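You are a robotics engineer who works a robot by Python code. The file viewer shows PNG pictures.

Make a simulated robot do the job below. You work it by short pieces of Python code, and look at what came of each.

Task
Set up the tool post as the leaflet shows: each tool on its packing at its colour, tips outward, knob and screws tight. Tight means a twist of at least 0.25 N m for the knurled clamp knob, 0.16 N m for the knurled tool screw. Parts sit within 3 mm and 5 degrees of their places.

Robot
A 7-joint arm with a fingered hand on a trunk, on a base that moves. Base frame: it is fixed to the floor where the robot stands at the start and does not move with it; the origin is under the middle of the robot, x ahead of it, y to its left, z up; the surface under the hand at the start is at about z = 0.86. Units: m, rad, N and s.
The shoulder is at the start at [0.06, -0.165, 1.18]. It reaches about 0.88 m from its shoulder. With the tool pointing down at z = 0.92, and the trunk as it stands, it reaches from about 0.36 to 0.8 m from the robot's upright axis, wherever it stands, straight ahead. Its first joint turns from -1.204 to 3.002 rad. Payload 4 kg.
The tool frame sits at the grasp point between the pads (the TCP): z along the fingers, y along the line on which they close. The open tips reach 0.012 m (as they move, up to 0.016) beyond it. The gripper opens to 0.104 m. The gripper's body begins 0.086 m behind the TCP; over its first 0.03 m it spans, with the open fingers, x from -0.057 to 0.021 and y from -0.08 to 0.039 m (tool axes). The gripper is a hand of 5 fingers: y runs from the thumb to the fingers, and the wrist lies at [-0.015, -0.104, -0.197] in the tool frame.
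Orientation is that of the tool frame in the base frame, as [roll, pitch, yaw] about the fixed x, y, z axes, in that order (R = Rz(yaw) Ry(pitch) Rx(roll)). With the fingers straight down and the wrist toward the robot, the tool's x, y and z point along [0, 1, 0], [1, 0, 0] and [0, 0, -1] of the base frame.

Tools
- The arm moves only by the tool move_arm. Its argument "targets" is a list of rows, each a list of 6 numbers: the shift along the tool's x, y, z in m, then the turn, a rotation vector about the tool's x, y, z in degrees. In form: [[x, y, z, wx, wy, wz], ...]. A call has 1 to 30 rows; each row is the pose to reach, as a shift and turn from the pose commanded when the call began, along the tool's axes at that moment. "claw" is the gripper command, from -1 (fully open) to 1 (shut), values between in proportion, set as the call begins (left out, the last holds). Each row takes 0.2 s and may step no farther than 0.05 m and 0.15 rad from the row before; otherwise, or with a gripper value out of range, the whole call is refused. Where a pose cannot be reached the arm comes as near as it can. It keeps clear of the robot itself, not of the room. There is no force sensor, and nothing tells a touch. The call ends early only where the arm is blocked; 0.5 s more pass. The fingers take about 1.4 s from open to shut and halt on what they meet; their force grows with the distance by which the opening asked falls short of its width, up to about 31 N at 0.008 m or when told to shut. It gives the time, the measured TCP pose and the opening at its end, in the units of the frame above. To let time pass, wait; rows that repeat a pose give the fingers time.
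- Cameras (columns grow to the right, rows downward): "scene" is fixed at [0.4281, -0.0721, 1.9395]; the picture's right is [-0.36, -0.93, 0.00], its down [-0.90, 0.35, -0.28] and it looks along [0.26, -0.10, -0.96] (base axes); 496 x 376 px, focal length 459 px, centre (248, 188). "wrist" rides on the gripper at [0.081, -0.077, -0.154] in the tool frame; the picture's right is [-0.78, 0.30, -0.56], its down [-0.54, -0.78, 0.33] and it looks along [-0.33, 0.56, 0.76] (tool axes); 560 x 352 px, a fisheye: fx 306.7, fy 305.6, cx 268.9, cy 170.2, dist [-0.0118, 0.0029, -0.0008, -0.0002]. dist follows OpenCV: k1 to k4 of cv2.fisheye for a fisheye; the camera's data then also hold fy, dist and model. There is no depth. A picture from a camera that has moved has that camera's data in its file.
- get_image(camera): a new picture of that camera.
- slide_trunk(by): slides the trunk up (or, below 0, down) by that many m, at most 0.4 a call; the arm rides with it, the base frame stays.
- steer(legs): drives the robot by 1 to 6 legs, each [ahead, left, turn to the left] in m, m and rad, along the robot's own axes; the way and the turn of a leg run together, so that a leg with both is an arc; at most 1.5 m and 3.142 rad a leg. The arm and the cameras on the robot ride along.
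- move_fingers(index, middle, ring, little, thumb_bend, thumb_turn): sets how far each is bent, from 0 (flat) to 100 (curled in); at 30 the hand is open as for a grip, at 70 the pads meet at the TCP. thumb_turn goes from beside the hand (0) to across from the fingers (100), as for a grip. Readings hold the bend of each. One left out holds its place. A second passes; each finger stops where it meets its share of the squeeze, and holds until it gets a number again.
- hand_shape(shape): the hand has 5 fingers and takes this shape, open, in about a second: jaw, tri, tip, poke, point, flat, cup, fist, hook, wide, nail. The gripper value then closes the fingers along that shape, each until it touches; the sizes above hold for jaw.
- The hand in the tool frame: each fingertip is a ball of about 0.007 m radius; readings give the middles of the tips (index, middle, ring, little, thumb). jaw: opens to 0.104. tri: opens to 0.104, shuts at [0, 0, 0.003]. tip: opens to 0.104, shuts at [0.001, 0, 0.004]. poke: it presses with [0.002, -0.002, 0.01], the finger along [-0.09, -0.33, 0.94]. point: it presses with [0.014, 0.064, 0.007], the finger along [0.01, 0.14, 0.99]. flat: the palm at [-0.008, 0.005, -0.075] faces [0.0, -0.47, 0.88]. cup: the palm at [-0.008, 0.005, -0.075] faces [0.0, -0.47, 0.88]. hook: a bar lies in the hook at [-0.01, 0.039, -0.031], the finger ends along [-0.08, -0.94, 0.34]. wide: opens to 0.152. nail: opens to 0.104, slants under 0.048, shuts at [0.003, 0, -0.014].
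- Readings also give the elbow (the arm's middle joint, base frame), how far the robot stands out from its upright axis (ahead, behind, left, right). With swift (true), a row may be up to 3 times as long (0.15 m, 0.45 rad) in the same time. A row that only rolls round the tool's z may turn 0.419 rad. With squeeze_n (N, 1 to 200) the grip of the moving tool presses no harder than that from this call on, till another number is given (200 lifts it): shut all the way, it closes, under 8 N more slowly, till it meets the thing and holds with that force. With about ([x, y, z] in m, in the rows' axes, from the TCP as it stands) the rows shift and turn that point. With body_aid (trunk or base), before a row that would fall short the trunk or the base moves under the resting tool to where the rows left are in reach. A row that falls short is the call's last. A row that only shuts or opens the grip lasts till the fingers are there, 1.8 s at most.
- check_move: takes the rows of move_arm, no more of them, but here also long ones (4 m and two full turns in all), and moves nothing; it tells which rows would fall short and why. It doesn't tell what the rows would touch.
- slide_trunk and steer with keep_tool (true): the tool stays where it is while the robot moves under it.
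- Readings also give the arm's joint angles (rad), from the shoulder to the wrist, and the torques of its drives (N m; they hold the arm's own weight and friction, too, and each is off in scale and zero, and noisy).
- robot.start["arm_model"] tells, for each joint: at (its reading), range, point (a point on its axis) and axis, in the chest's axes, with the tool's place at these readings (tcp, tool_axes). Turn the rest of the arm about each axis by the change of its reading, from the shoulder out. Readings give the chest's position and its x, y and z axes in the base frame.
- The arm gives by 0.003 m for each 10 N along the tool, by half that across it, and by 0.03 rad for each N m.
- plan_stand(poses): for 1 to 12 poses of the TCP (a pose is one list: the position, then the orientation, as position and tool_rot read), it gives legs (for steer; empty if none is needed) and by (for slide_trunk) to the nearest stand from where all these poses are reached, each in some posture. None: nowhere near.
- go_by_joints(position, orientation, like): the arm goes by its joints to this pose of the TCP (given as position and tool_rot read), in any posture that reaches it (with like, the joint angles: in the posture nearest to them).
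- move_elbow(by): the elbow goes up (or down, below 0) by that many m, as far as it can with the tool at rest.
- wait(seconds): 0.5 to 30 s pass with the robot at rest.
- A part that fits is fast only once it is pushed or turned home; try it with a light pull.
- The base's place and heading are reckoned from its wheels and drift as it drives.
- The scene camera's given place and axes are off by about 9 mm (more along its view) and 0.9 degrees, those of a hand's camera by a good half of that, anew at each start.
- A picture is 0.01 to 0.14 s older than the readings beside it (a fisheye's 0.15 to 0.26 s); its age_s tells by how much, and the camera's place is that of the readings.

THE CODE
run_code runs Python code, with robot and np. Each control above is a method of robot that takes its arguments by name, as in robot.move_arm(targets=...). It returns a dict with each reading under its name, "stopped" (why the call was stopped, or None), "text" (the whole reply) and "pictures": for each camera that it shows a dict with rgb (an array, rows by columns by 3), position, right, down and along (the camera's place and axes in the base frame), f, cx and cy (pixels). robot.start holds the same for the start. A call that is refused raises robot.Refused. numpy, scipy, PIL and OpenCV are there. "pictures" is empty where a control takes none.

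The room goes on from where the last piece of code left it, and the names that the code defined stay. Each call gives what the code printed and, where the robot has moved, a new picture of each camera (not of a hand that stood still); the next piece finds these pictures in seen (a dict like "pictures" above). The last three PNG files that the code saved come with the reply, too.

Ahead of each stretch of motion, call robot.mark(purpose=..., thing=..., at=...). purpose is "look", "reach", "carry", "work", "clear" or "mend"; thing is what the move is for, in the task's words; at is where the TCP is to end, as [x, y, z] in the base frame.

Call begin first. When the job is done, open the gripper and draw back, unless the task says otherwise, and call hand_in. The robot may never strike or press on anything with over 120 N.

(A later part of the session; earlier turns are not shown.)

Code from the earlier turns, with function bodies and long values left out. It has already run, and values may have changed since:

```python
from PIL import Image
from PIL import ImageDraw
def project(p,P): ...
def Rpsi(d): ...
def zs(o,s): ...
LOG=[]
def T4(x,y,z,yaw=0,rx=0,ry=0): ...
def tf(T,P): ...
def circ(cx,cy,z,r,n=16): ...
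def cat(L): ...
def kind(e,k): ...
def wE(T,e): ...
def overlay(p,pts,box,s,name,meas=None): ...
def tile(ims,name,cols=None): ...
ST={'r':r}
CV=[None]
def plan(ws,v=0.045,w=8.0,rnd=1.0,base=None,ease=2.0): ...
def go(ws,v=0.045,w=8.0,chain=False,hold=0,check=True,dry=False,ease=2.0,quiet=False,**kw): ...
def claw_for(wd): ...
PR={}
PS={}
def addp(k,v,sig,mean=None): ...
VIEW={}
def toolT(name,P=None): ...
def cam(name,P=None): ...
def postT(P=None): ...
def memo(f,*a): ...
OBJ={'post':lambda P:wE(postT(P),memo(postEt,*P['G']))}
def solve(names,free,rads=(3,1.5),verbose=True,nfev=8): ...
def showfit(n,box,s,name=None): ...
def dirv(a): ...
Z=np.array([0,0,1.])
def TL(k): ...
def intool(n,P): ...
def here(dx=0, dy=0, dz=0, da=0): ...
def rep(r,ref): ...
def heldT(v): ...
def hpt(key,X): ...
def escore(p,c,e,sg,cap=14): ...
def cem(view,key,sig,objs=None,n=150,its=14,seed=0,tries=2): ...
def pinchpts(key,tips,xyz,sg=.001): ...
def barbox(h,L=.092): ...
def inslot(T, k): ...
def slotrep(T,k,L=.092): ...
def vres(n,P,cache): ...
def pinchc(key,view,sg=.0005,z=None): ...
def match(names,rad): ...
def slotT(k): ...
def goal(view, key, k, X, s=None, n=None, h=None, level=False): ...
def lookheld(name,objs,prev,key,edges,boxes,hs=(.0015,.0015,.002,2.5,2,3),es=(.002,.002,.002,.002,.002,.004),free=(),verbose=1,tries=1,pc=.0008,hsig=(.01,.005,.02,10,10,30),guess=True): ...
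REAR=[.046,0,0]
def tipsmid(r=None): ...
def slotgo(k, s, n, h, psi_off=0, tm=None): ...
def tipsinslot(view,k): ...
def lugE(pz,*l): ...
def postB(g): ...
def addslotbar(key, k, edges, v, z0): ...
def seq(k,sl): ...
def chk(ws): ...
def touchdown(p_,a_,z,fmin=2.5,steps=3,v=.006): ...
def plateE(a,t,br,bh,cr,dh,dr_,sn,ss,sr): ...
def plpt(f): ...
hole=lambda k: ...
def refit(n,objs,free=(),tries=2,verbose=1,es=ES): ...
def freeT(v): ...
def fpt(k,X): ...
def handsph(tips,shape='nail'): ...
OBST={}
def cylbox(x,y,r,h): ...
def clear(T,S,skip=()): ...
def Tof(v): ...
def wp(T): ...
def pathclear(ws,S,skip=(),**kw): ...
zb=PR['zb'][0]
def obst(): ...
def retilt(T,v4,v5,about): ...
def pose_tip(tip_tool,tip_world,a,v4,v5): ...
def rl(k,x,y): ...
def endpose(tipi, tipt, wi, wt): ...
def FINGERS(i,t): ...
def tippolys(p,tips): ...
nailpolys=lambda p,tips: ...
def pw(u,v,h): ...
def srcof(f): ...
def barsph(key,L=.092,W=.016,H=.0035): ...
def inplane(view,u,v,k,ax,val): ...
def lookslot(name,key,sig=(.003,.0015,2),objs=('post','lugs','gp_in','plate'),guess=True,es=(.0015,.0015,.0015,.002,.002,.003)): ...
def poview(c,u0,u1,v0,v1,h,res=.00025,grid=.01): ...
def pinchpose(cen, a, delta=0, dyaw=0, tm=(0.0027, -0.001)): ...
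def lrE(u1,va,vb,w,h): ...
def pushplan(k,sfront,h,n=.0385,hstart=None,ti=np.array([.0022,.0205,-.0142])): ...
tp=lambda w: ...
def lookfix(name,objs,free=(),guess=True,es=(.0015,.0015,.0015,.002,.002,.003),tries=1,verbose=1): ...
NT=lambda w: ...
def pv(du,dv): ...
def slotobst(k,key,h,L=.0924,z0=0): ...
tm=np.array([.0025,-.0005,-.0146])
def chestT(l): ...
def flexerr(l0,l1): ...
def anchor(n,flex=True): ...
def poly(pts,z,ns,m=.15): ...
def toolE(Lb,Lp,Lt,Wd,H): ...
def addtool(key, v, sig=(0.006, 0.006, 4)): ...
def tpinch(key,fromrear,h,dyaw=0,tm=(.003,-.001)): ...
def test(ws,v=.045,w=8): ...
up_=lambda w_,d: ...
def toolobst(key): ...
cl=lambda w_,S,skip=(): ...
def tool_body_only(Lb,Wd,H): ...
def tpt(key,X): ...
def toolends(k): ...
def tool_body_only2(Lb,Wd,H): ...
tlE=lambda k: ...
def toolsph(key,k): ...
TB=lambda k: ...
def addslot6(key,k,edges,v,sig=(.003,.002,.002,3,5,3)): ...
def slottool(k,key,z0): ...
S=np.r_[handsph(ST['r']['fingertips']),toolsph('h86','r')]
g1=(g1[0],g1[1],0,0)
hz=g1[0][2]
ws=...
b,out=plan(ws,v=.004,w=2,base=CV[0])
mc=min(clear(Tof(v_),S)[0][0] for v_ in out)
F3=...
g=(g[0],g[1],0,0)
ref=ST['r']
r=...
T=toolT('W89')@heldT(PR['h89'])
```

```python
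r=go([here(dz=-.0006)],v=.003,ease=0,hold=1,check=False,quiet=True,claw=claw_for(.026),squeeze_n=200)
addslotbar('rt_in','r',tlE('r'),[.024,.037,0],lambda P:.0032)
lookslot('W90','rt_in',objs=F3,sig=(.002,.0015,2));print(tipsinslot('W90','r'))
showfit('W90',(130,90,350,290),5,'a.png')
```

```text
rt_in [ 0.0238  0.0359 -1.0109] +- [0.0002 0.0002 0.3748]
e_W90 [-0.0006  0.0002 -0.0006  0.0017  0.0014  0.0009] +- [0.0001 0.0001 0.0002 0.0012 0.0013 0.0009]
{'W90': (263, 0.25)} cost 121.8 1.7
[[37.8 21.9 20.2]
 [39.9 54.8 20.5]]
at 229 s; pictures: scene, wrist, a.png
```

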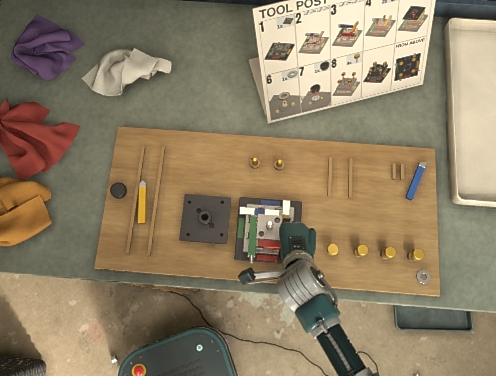

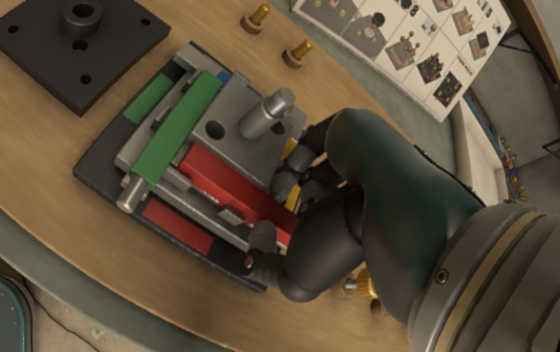

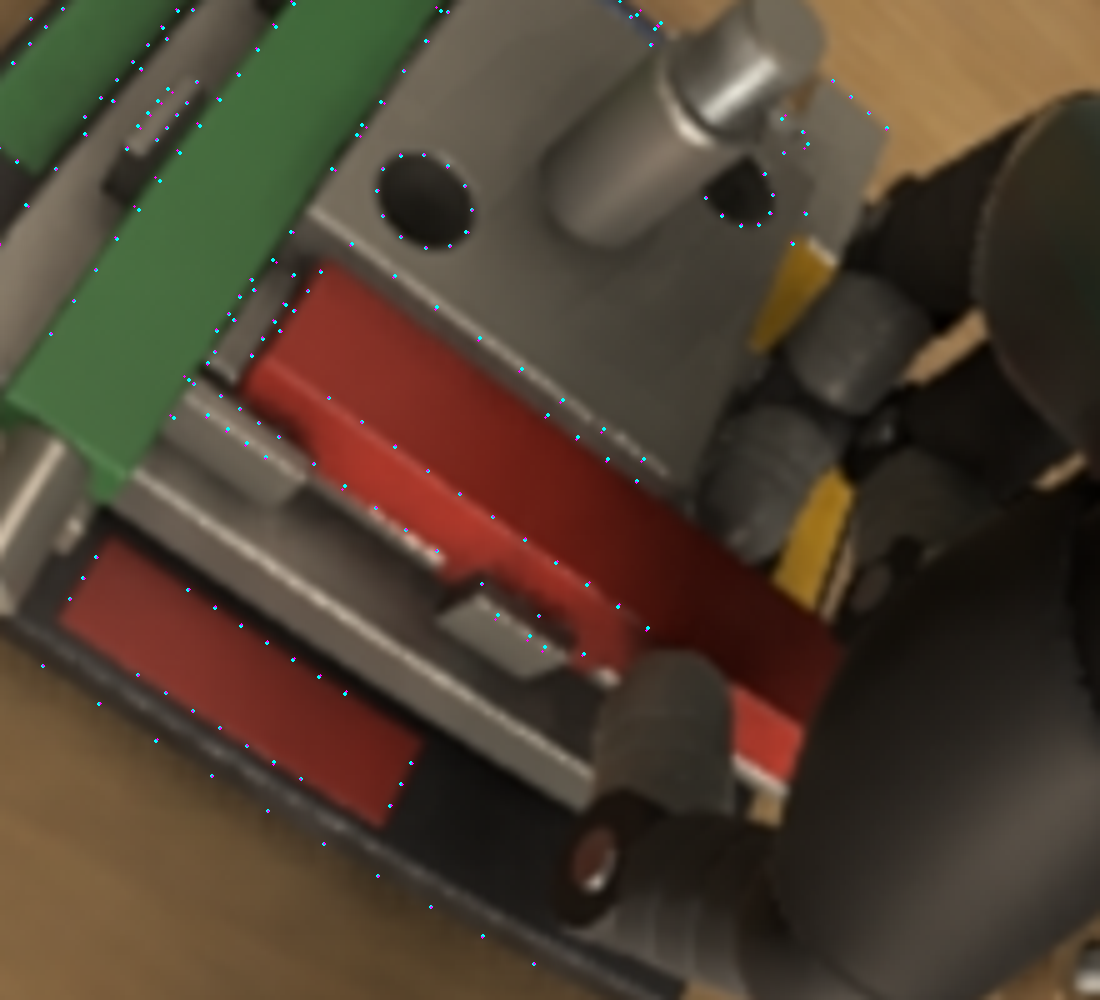

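```python
OBST['rt']=slottool('r','rt_in',.0032)
def crop(v,P,half=40,s=5,gam=.6):
    uv=project(cam(v),P);u0,v0=int(uv[0]-half),int(uv[1]-half)
    im=Image.fromarray((np.clip(VIEW[v]['p']['f32']/255,0,1)**gam*255).astype(np.uint8)).crop((u0,v0,u0+2*half,v0+2*half)).resize((2*half*s,2*half*s),Image.BICUBIC)
    ImageDraw.Draw(im).text((3,3),'%s %d %d'%(v,u0,v0),fill=(255,255,0));return im
K=np.array([.826,.128,zb+.018])
tile([crop(v,K) for v in('W45','W46','W49','W61','W63','W64','W51','W53')],'a.png',4)
```

```text
at 229 s; pictures: a.png
```

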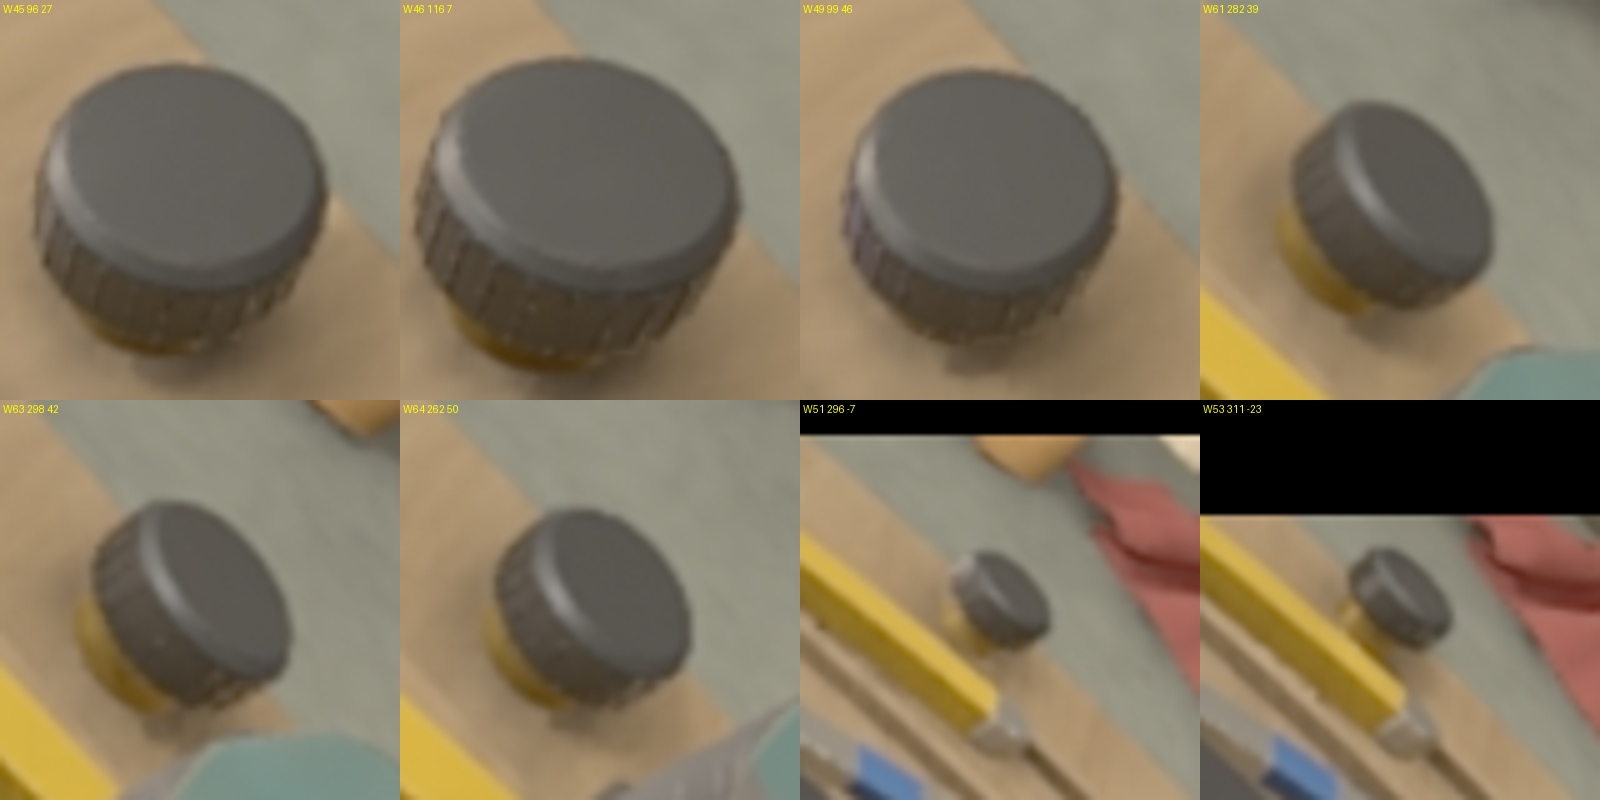

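```python
def knobE(r1,h1,R,h2,h3,rh): return cat([kind(circ(0,0,h1,r1,28),1),kind(circ(0,0,h2,R,28),2),kind(circ(0,0,h3,R,28),2),kind(circ(0,0,0,rh,28),2)])
addp('KG',[.017,.026,.019,.024,.011,.013],[.002,.004,.002,.004,.004,.003]);addp('knob',[.826,.128],[.005,.005])
OBJ['knob']=lambda P:wE(T4(*P['knob'],P['zb'][0]),memo(knobE,*P['KG']))
vs=['W45','W46','W49','W61','W63','W64']
def cemm(views,keys,obj,n=120,its=14,seed=0):
    rg=np.random.default_rng(seed);x0=np.concatenate([PR[k] for k in keys]);sig=np.concatenate([PS[k][1] for k in keys]);ix=np.r_[0,np.cumsum([len(PR[k]) for k in keys])];cs={v:cam(v) for v in views}
    def un(x):
        P=dict(PR)
        for i,k in enumerate(keys): P[k]=x[ix[i]:ix[i+1]]
        return P
    def f(x,sg):
        e=OBJ[obj](un(x));return sum(escore(VIEW[v]['p'],cs[v],e,sg) for v in views)-(((x-x0)/sig)**2).sum()
    mu=x0.copy();Cv=np.diag(sig**2)
    for it in range(its):
        X=rg.multivariate_normal(mu,Cv,n,method='cholesky');sg=2.0 if it<4 else(1.3 if it<9 else .8);sc_=np.array([f(x,sg) for x in X]);E=X[np.argsort(-sc_)[:n//7]]
        Cv=0.35*Cv+0.65*((E-mu).T@(E-mu))/len(E)+1e-18*np.eye(len(mu));mu=E.mean(0)
    PR.update(un(mu));return round(f(mu,.8),1),mu.round(4)
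print(cemm(vs,['knob','KG'],'knob',n=200,its=18))
def ov(v,objs,P,half=40,s=5):
    uv=project(cam(v),P);u0,v0=int(uv[0]-half),int(uv[1]-half);pts=[]
    for o_ in objs:
        E=OBJ[o_](PR);d=cam(v)['position']-E[0];f=(d*E[2]).sum(1);ok=np.where(E[3]==1,f<0,np.where((E[3]==2)|(E[3]>=4),f>0,E[3]!=3));pts.append(E[0][ok])
    return overlay(cam(v),np.concatenate(pts),(u0,v0,u0+2*half,v0+2*half),s,None)
tile([ov(v,['knob'],K) for v in vs],'a.png',3)
print(tf(np.linalg.inv(postT()),np.r_[PR['knob'],zb]))
```

```text
(np.float64(213.6), array([0.8234, 0.1252, 0.0188, 0.0253, 0.0183, 0.0249, 0.0125, 0.0121]))
[0.0663 0.3661 0.    ]
at 229 s; pictures: a.png
```

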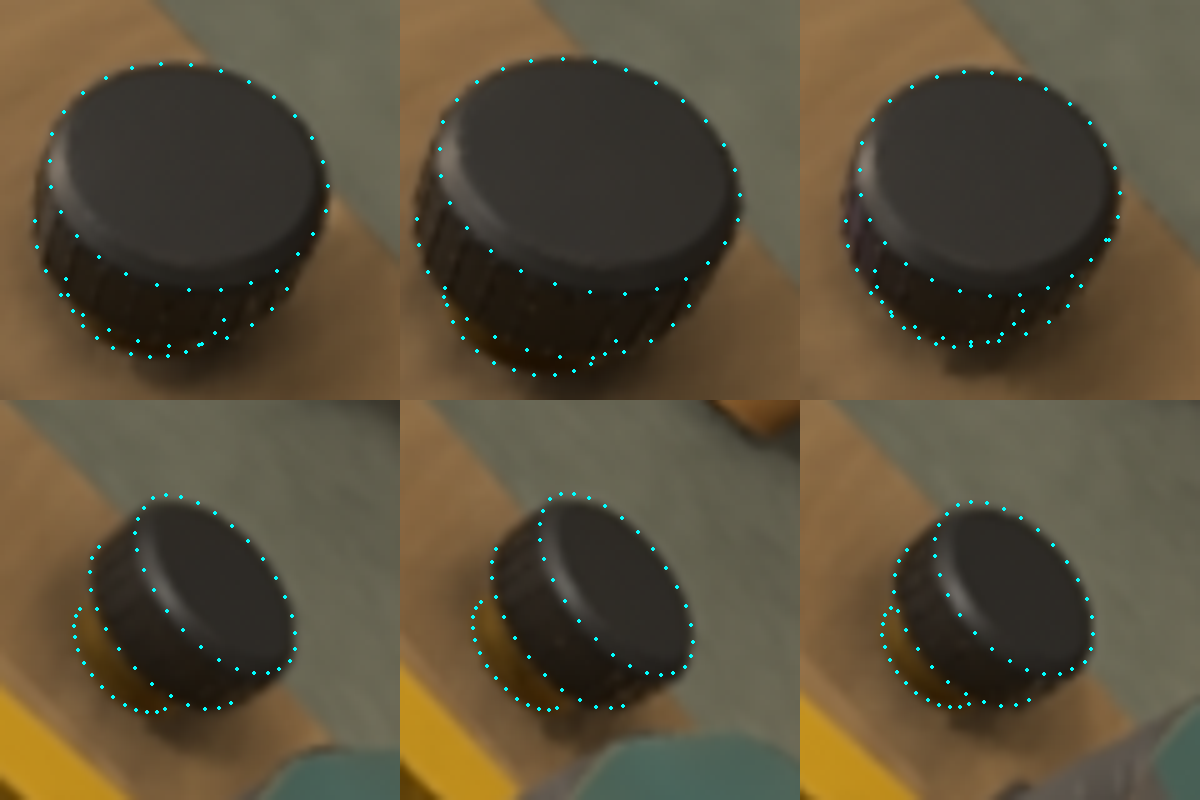

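```python
CYL={'knob':(PR['knob'][0],PR['knob'][1],.0185,.0258)};OBST.pop('knob')
_clear=clear
def clear(T,S,skip=()):
    out=_clear(T,S,skip);P=tf(T,S[:,:3])
    for nm,(x,y,rr,h) in CYL.items():
        if nm in skip: continue
        d=np.hypot(np.maximum(0,np.hypot(P[:,0]-x,P[:,1]-y)-rr),np.maximum(0,P[:,2]-zb-h))-S[:,3];out.append((d.min(),nm,int(d.argmin())))
    return sorted(out)
for fr in(.05,.058,.062,.064):
  for dy in(0,8,12):
    print(fr,dy,end=' ');cl(tpinch('yt',fr,.0152,dy,tm=(.003,.0015)),handsph(NT(.023)),('yt',))
```

```text
0.05 0 [(0.6, 'railL', 0), (2.0, 'railR', 16), (7.0, 'knob', 8)]
0.05 8 [(0.6, 'railL', 0), (2.2, 'railR', 16), (7.3, 'board', 15)]
0.05 12 [(0.6, 'railL', 0), (2.3, 'railR', 16), (7.3, 'board', 15)]
0.058 0 [(0.6, 'railL', 0), (1.0, 'knob', 7), (2.2, 'railR', 16)]
0.058 8 [(0.6, 'railL', 0), (2.4, 'railR', 16), (5.2, 'knob', 7)]
0.058 12 [(0.6, 'railL', 0), (2.7, 'railR', 16), (7.3, 'board', 15)]
0.062 0 [(-1.6, 'knob', 7), (0.6, 'railL', 0), (2.3, 'railR', 16)]
0.062 8 [(0.6, 'railL', 0), (2.1, 'knob', 7), (2.6, 'railR', 16)]
0.062 12 [(0.6, 'railL', 0), (2.8, 'railR', 16), (4.3, 'knob', 7)]
0.064 0 [(-2.7, 'knob', 7), (0.6, 'railL', 0), (2.4, 'railR', 16)]
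0.064 8 [(0.6, 'railL', 0), (0.7, 'knob', 7), (2.7, 'railR', 16)]
0.064 12 [(0.6, 'railL', 0), (2.8, 'knob', 7), (2.9, 'railR', 16)]
at 229 s; pictures: none, as the robot has not moved
```

```python
S=handsph(NT(.026));w=tpinch('yt',.0625,.0152,11,tm=(.003,.001))
ws=[here(dx=-.002,dz=.03),(np.r_[pw(-55,-20,0)[:2],zb+.085],-15),(np.r_[pw(-30,90,0)[:2],zb+.10],22),(np.r_[pw(40,260,0)[:2],zb+.06],75),up_(w,.022)]
pathclear(ws,S)
robot.mark(purpose='reach',thing='yellow tool',at=w[0].round(4).tolist())
r=go(ws,v=[.02,.04,.045,.045,.022],w=8.3,claw=claw_for(.024))
if r:
    addtool('yt2',PR['yt'],(.004,.004,3))
    lookfix('W91',['LR','plate','yt2','knob'],guess=False,es=(.002,.002,.002,.002,.002,.003),tries=2)
    solve(['W91'],['yt2'],(1.5,1.2))
    print((intool('W91',np.r_[PR['yt2'][:2],zb])*1000).round(1),flexerr(LOG[-2],LOG[-1]))
    showfit('W91',(0,0,400,340),4,'a.png')
```

```text
{'post': (np.float64(3.8), 0.0, 4), 'rt': (np.float64(4.3), 0.0, 0), 'yp': (np.float64(9.6), 0.0, 0), 'knob': (np.float64(14.2), 0.99, 4)}
t 233.6 pose [0.7949, 0.075, 0.8916, 82.0597, 0.1485, 0.4011] w 0.0249 stopped None | err mm [ 2.5 -2.4 -0.6] [0.04 0.15 0.4 ]
   q [1.438, 1.025, -1.681, 1.658, 2.032, -0.953, -1.021] tau [18.06, 0.03, 7.31, 2.51, 0.41, 0.59, -0.12] tips [0.0027, 0.0205, -0.0128] [0.0029, -0.0199, -0.0149] chest z 1.1894
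e_W91 [ 0.0005  0.0033 -0.0015  0.0007 -0.0005 -0.0004] +- [0.0001 0.0001 0.0001 0.0015 0.0013 0.0007]
{'W91': (202, 0.1)} cost 29.4 6.0
yt2 [  0.7739   0.0841 -19.0796] +- [0.0002 0.0001 0.1683]
e_W91 [ 0.0005  0.0032 -0.0015  0.0007 -0.0005 -0.0003] +- [0.0001 0.0001 0.0001 0.0015 0.0013 0.0008]
{'W91': (202, 0.1)} cost 29.3 6.0
[22.7  5.2 19.3] [ 0.0021  0.0005 -0.0014]
at 234 s; pictures: scene, wrist, a.png
```

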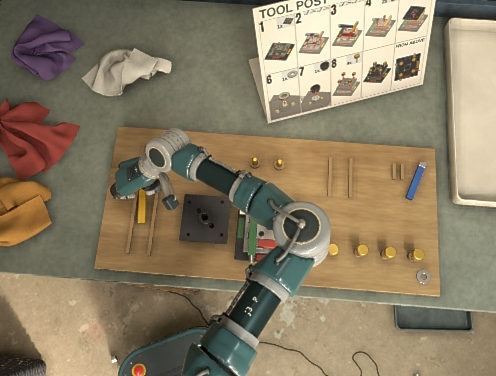

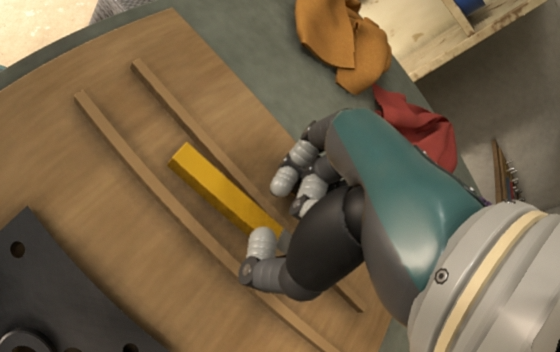

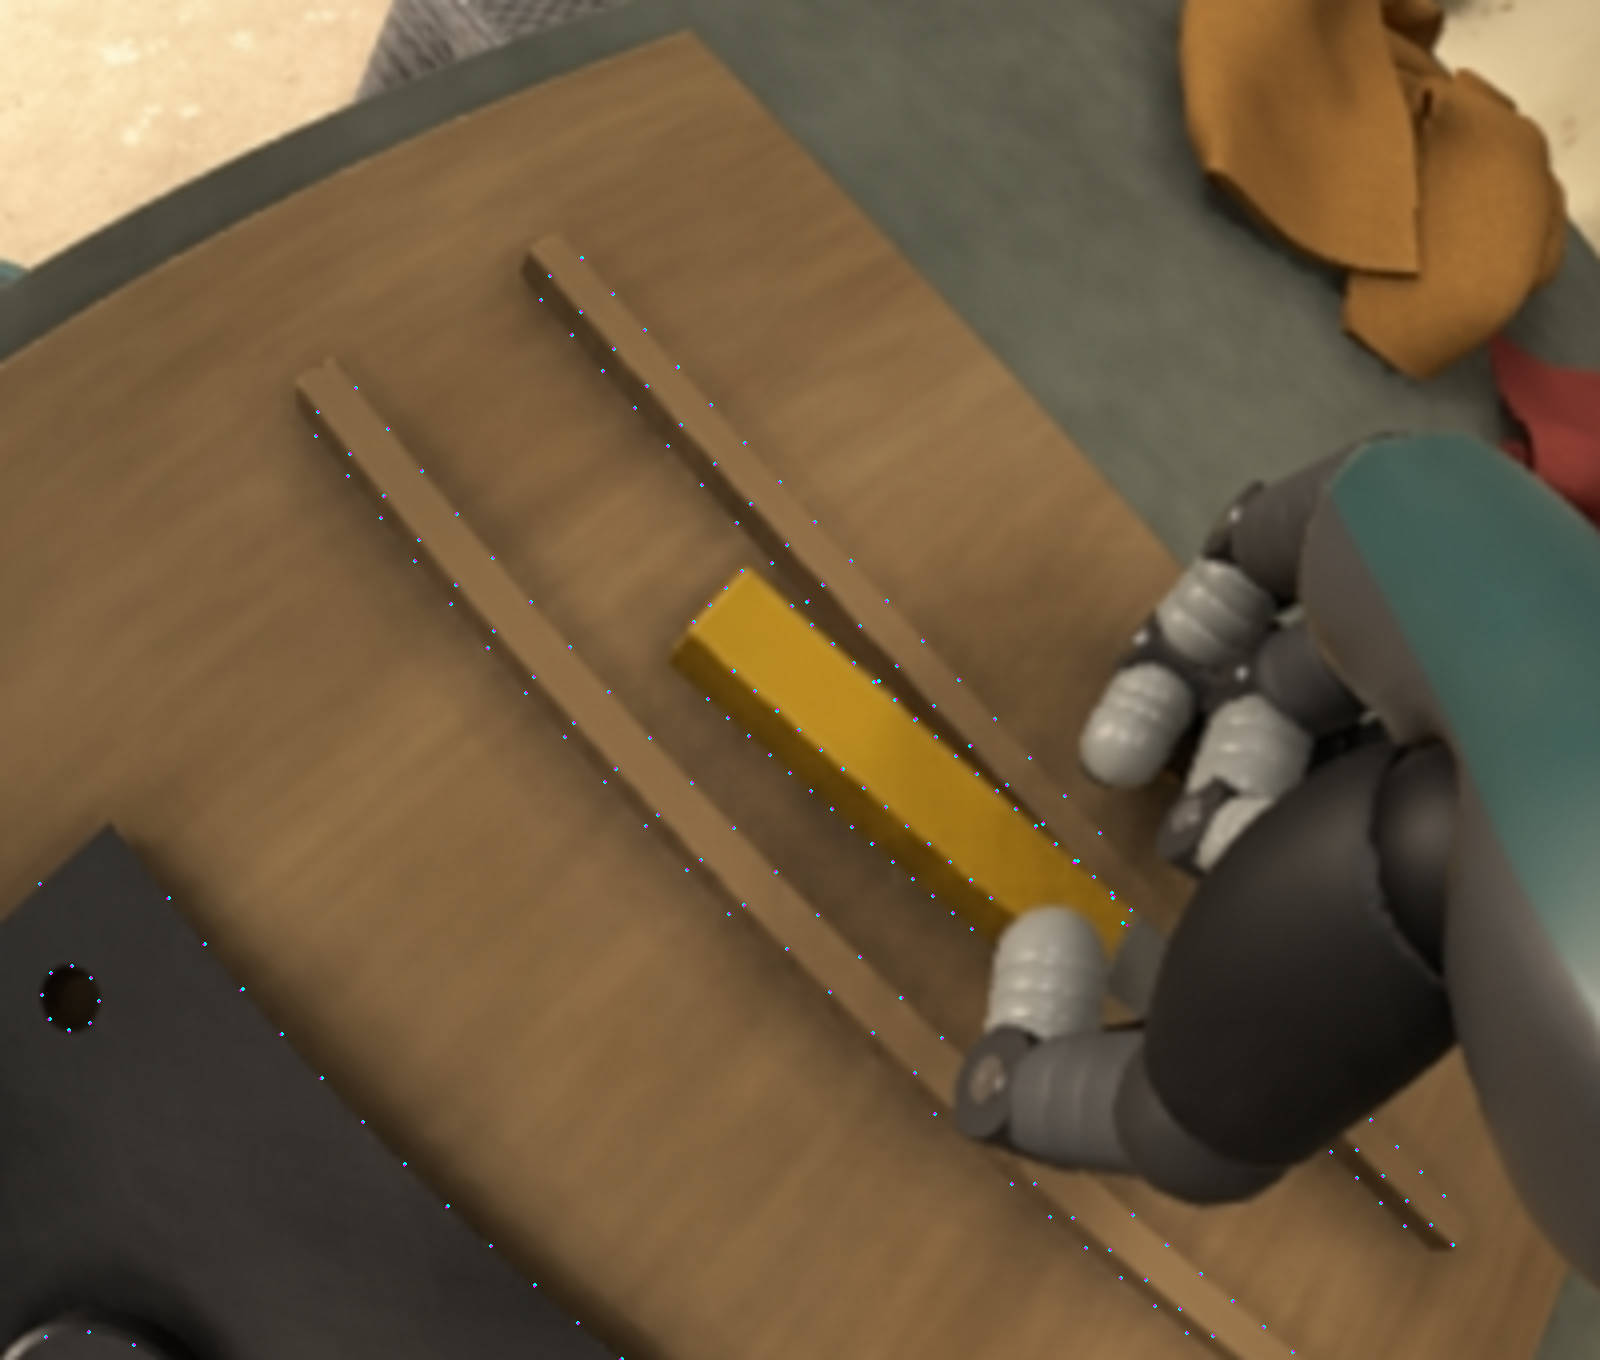

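```python
anchor('W91')
w=tpinch('yt2',.062,.0148,11,tm=(.003,.001))
ref=ST['r']
r=go([up_(w,.012),w],v=[.008,.005],ease=1.3,quiet=True);rep(r,ref)
lookfix('W92',['LR','plate','yt2'])
print((intool('W92',np.r_[PR['yt2'][:2],zb])*1000).round(1));cl(wp(toolT('W92')),handsph(ST['r']['fingertips']),('yt',))
showfit('W92',(150,100,350,310),5,'a.png')
```

```text
z 0.872 cmd 0.8698 F [2.  1.2 4.1] tips [0.0018, 0.0192, -0.0146] [0.0029, -0.0199, -0.0149] w 0.0251
e_W92 [ 0.0002  0.0023 -0.0022  0.0001 -0.0013  0.001 ] +- [0.0001 0.0001 0.0001 0.0015 0.0014 0.0008]
{'W92': (170, 0.1)} cost 21.2 5.2
[17.4 -0.2  1. ]
[(1.4, 'railL', 0), (2.8, 'knob', 7), (4.4, 'railR', 17)]
at 235 s; pictures: scene, wrist, a.png
```

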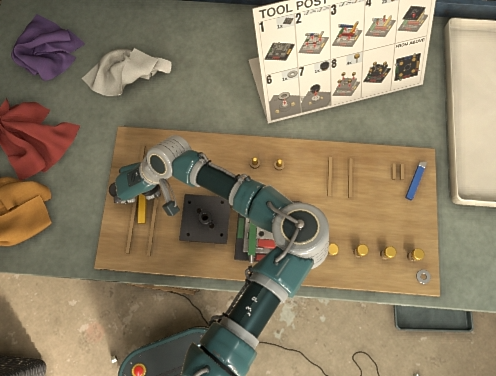

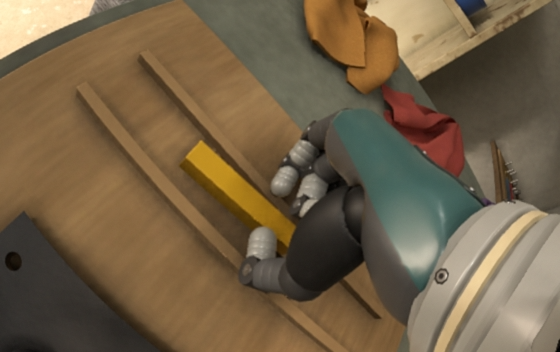

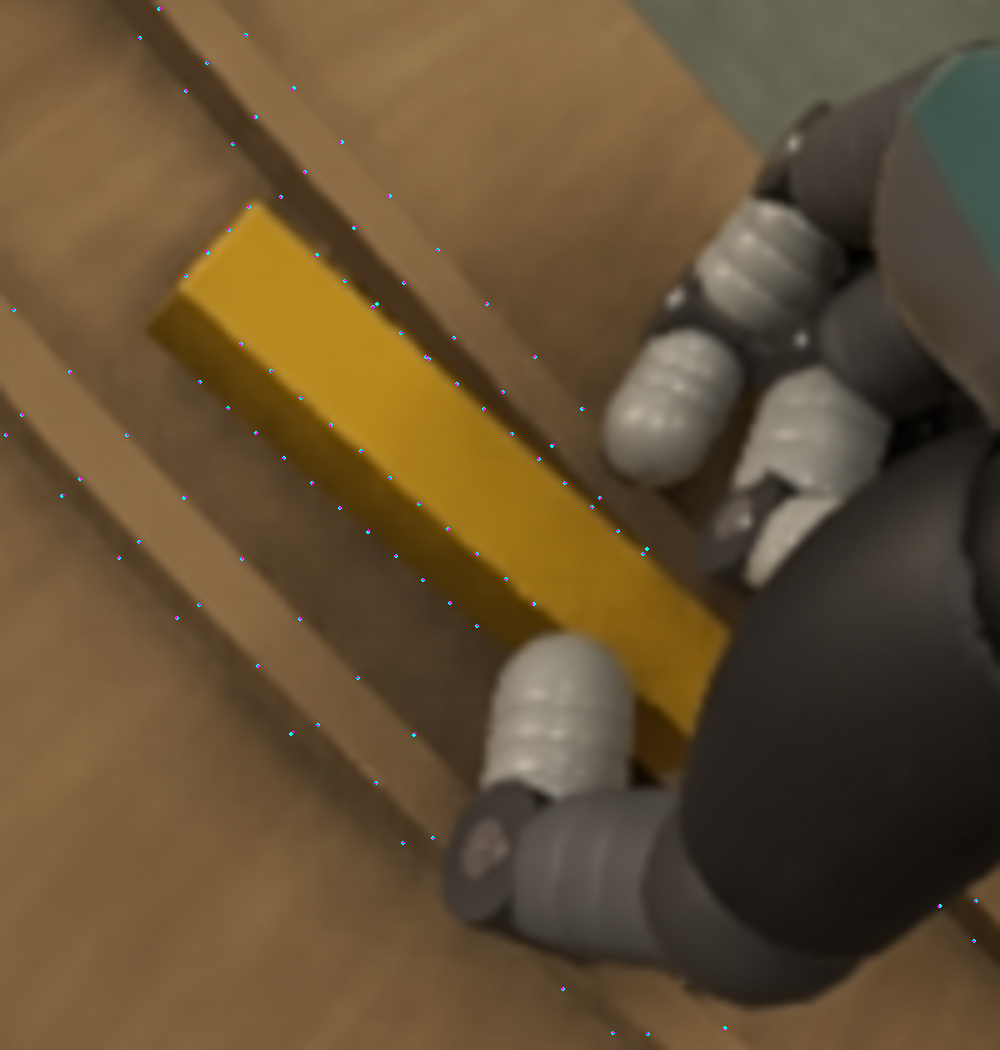

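```python
r=go([here(dx=-.002,dy=-.005,dz=-.0005)],v=.003,ease=0,check=False,quiet=True);rep(r,ref)
r=go([here(dy=-.004,dz=-.0005)],v=.002,ease=0,hold=1,check=False,quiet=True,claw=1,squeeze_n=9);rep(r,ref)
addtool('yt3',np.r_[PR['yt2'][:2]-.005*dirv(82)[:2],PR['yt2'][2]+4],(.008,.008,6))
lookfix('W93',['LR','plate'])
cem('W93','yt3',(.003,.003,4),n=90,its=11,tries=2);VIEW['W93']['objs'].append('yt3');solve(['W93'],['yt3'],(2,1.5,1.2))
print((intool('W93',np.r_[PR['yt3'][:2],zb])*1000).round(1))
showfit('W93',(150,100,350,310),5,'a.png')
```

```text
z 0.8725 cmd 0.8693 F [-0.5  4.5  9. ] tips [0.0026, 0.0207, -0.0134] [0.0029, -0.0199, -0.0149] w 0.0251
z 0.8718 cmd 0.8688 F [-0.2  4.4 11.1] tips [0.002, 0.0209, -0.0162] [0.0021, -0.0111, -0.0151] w 0.0232
e_W93 [-0.0011  0.0005 -0.     -0.0005  0.0014  0.0008] +- [0.0001 0.0001 0.0001 0.0014 0.0013 0.0008]
{'W93': (143, 0.11)} cost 24.2 1.3
yt3 [  0.7737   0.0827 -19.7926] +- [0.0002 0.0001 0.2405]
e_W93 [-0.0011  0.0005 -0.     -0.0003  0.0015  0.0009] +- [0.0001 0.0001 0.0001 0.0014 0.0013 0.0008]
{'W93': (181, 0.1)} cost 26.1 2.1
[21.8 10.9 -0.7]
at 238 s; pictures: scene, wrist, a.png
```

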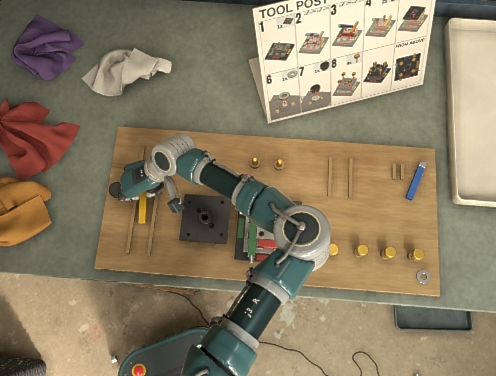

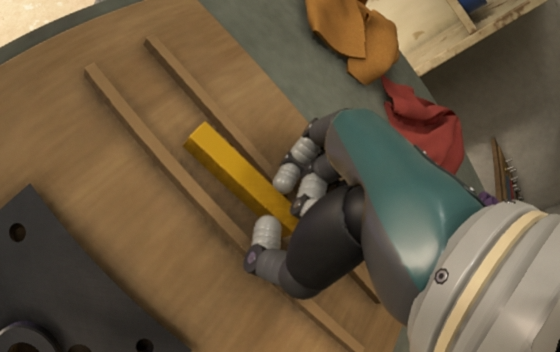

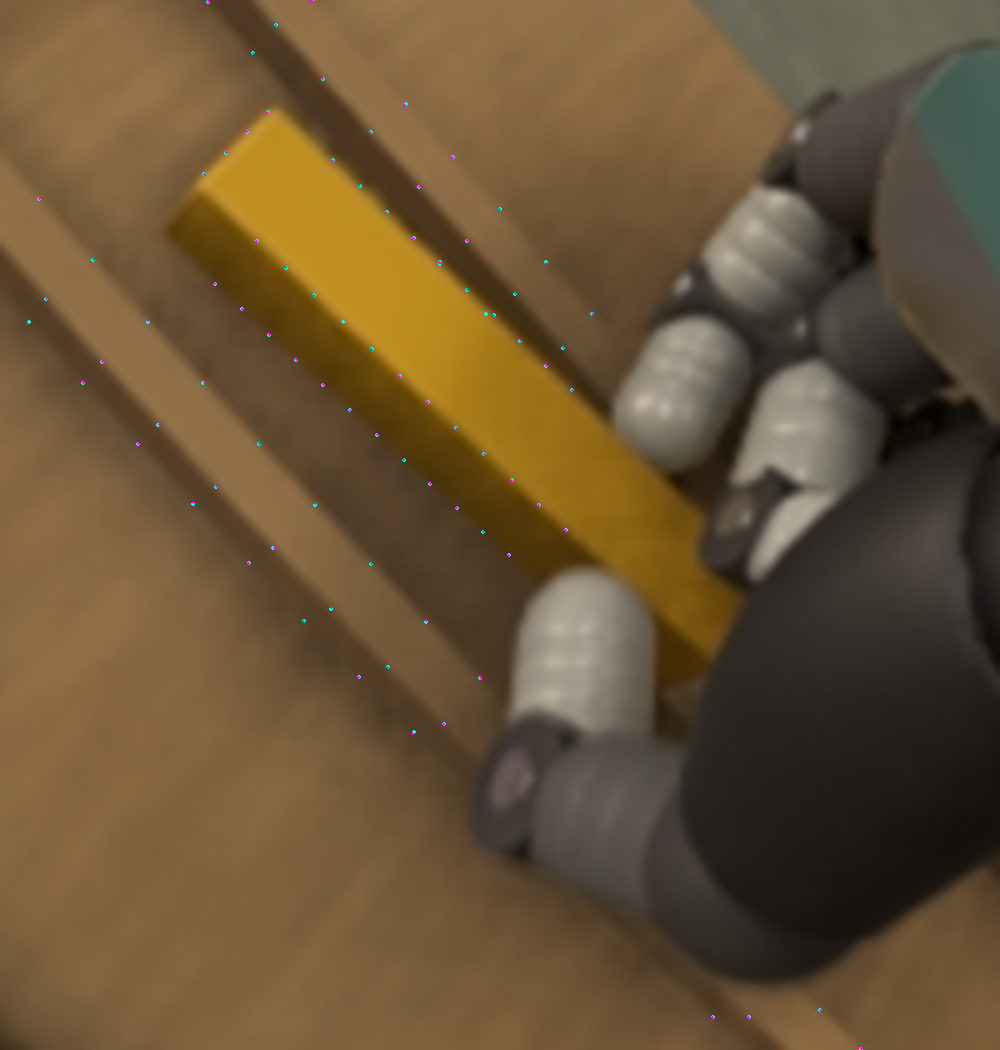

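```python
r=go([here(dz=.002,dy=.001)],v=.003,ease=0,hold=2,check=False,quiet=True,claw=1,squeeze_n=15);rep(r,ref)
addtool('yt4',np.r_[PR['yt3'][:2]-.007*dirv(82)[:2],PR['yt3'][2]+4],(.008,.008,6))
lookfix('W94',['LR','plate'])
cem('W94','yt4',(.003,.003,4),n=90,its=11,tries=2);VIEW['W94']['objs'].append('yt4');solve(['W94'],['yt4'],(2,1.5,1.2))
print((intool('W94',np.r_[PR['yt4'][:2],zb])*1000).round(1))
showfit('W94',(150,100,350,310),5,'a.png')
```

```text
z 0.8703 cmd 0.8708 F [2.5 1.4 6.6] tips [0.003, 0.0176, -0.0156] [0.0036, -0.0103, -0.0167] w 0.0193
e_W94 [ 0.0002  0.0016 -0.0015 -0.0009  0.0008 -0.0003] +- [0.0001 0.0001 0.0001 0.0014 0.0013 0.0008]
{'W94': (143, 0.11)} cost 26.6 2.5
yt4 [  0.7721   0.0794 -15.2353] +- [0.0002 0.0001 0.243 ]
e_W94 [ 0.0002  0.0016 -0.0015 -0.0008  0.0008 -0.0003] +- [0.0001 0.0001 0.0001 0.0013 0.0013 0.0008]
{'W94': (180, 0.1)} cost 27.3 2.6
[22.1  8.  -1.1]
at 239 s; pictures: scene, wrist, a.png
```

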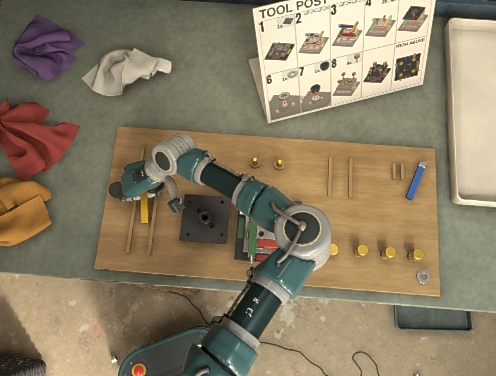

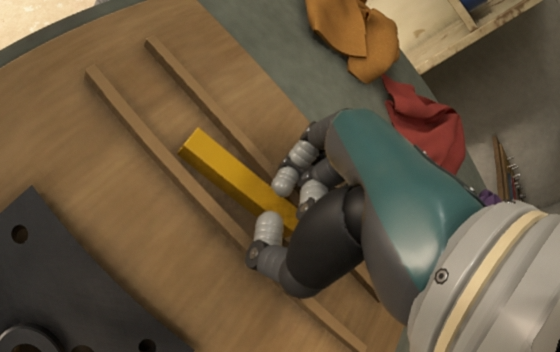

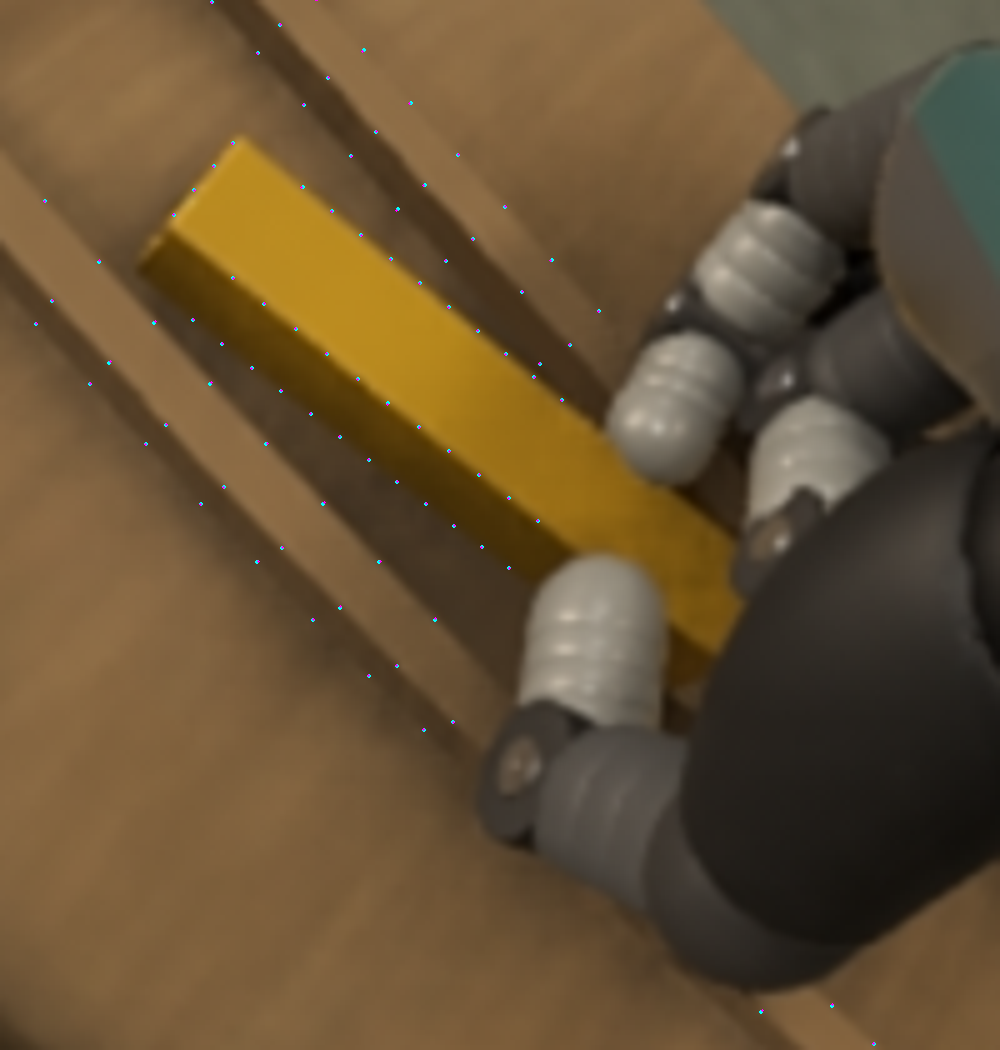

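```python
r=go([here(dz=.001)],v=.003,ease=0,hold=1,check=False,quiet=True,claw=1,squeeze_n=21);rep(r,ref)
robot.mark(purpose='carry',thing='yellow tool',at=slotgo('y',.041,.037,.02,tm=tm)[0].round(4).tolist())
r=go([here(dz=.032)],v=.008,ease=1.0,quiet=True);rep(r,ref)
lookheld('W95',['LR','plate'],[.022,.002,.001,3,0,-8],'h95',tlE('y'),TB('y'),hs=(.0015,.002,.002,4,3,7),es=(.002,.002,.002,.002,.002,.002),tries=3,guess=True)
T=toolT('W95')@heldT(PR['h95']);print('rear over board',(tf(T,REAR)[2]-zb)*1000)
showfit('W95',(130,100,350,310),5,'a.png')
```

```text
z 0.8708 cmd 0.8718 F [ 1.7 -1.2  4.5] tips [0.0027, 0.0164, -0.015] [0.0031, -0.0099, -0.0159] w 0.0178
z 0.8999 cmd 0.9038 F [ 0.1  0.2 -1.4] tips [0.004, 0.0176, -0.0135] [0.003, -0.0084, -0.0159] w 0.0156
h95 [  0.0214   0.0051   0.0116   0.1986  -1.2862 -23.9191] +- [0.0004 0.0005 0.001  1.3878 0.805  2.5233]
e_W95 [ 0.0003  0.0023 -0.0012  0.0002 -0.0004  0.0004] +- [0.0001 0.0001 0.0001 0.0014 0.0014 0.0008]
{'W95': (203, 0.1)} cost 27.5 4.1
rear over board -2.5662347187432877
at 241 s; pictures: scene, wrist, a.png
```

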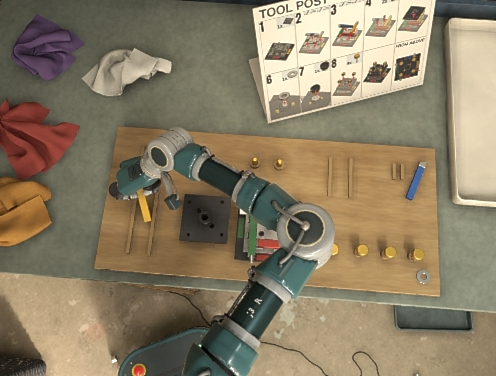

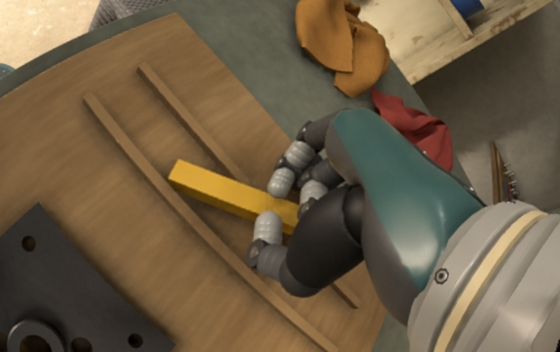

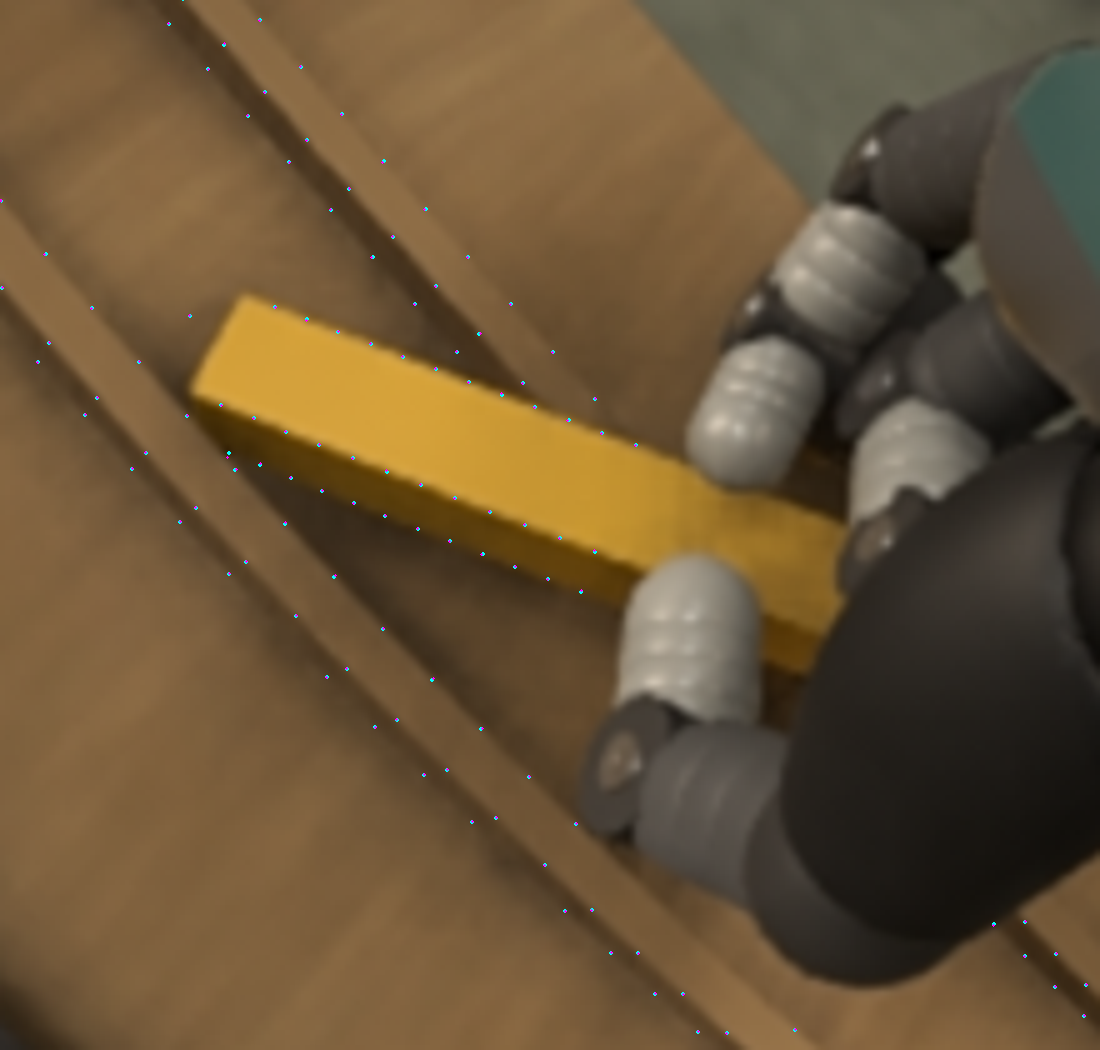

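```python
z=zs((130,100),5);H=PR['yth'][0]
VIEW['W95']['pts']=[(hpt('h95',[.046,-.008,H]),z(246,293),.6),(hpt('h95',[.046,.008,H]),z(191,389),.6)]
VIEW['W95']['M'].pop('h95');PR['h95'][0]-=.005;PR['h95'][2]-=.003;solve(['W95'],['h95'],(2,1.5,1.2))
T=toolT('W95')@heldT(PR['h95']);Pi=np.linalg.inv(postT())
print('rear',tf(Pi@T,REAR).round(4),'front',tf(Pi@T,[-.051,0,0]).round(4),'pinch',tf(Pi@toolT('W95'),tipsmid()).round(4), 'pinch in tool',tf(np.linalg.inv(heldT(PR['h95'])),tipsmid()).round(4))
pin=tf(Pi@toolT('W95'),tipsmid())
anchor('W95');tmh=tipsmid()
def pinchat(P,a,tm_): return (np.array(P)-Rpsi(a)@tm_,a)
a_=PR['post'][2]+90+6
w1=pinchat(pw(pin[0]*1000+2,305,33),a_+2,tmh);w2=pinchat(pw(pin[0]*1000+5,302.5,15.8),a_,tmh)
robot.mark(purpose='mend',thing='yellow tool',at=w2[0].round(4).tolist())
ref=ST['r']
r=go([w1,w2],v=.007,w=3,ease=1.2,quiet=True);rep(r,ref)
addtool('yt5',np.r_[pw(pin[0]*1000+5-19,300.5,0)[:2],a_-90],(.008,.008,6))
lookfix('W96',['LR','plate'])
cem('W96','yt5',(.004,.003,4),n=90,its=11,tries=3);VIEW['W96']['objs'].append('yt5');solve(['W96'],['yt5'],(2,1.5,1.2))
print((intool('W96',np.r_[PR['yt5'][:2],zb])*1000).round(1),tf(Pi,np.r_[PR['yt5'][:2],zb]))
showfit('W96',(130,100,350,310),5,'a.png')
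```

```text
h95 [  0.0169   0.0051   0.0097   0.204   -1.3252 -23.6074] +- [0.0002 0.0005 0.001  1.1305 0.7664 2.0817]
e_W95 [ 0.0002  0.0023 -0.0012  0.0002 -0.0005  0.0004] +- [0.0001 0.0001 0.0001 0.0014 0.0014 0.0008]
{'W95': (207, 0.1)} cost 27.5 4.3
rear [ 0.0031  0.2906 -0.0004] front [0.0879 0.3174 0.0383] pinch [0.0562 0.3071 0.0423] pinch in tool [-0.022  0.     0.017]
z 0.8747 cmd 0.8706 F [-1.6 -0.9  5.8] tips [0.004, 0.0176, -0.0135] [0.003, -0.0084, -0.0159] w 0.0155
e_W96 [ 0.0007  0.0006 -0.0015 -0.0007 -0.0011 -0.0022] +- [0.0001 0.0001 0.0001 0.0016 0.0014 0.0008]
{'W96': (119, 0.1)} cost 12.8 3.1
yt5 [  0.7742   0.0779 -16.0849] +- [0.0077 0.0022 0.2487]
e_W96 [ 0.0007  0.0006 -0.0015 -0.0005 -0.001  -0.0022] +- [0.0001 0.0001 0.0001 0.0016 0.0014 0.0008]
{'W96': (152, 0.1)} cost 16.6 3.3
[22.   4.2  3.6] [0.0419 0.3024 0.    ]
at 243 s; pictures: scene, wrist, a.png
```

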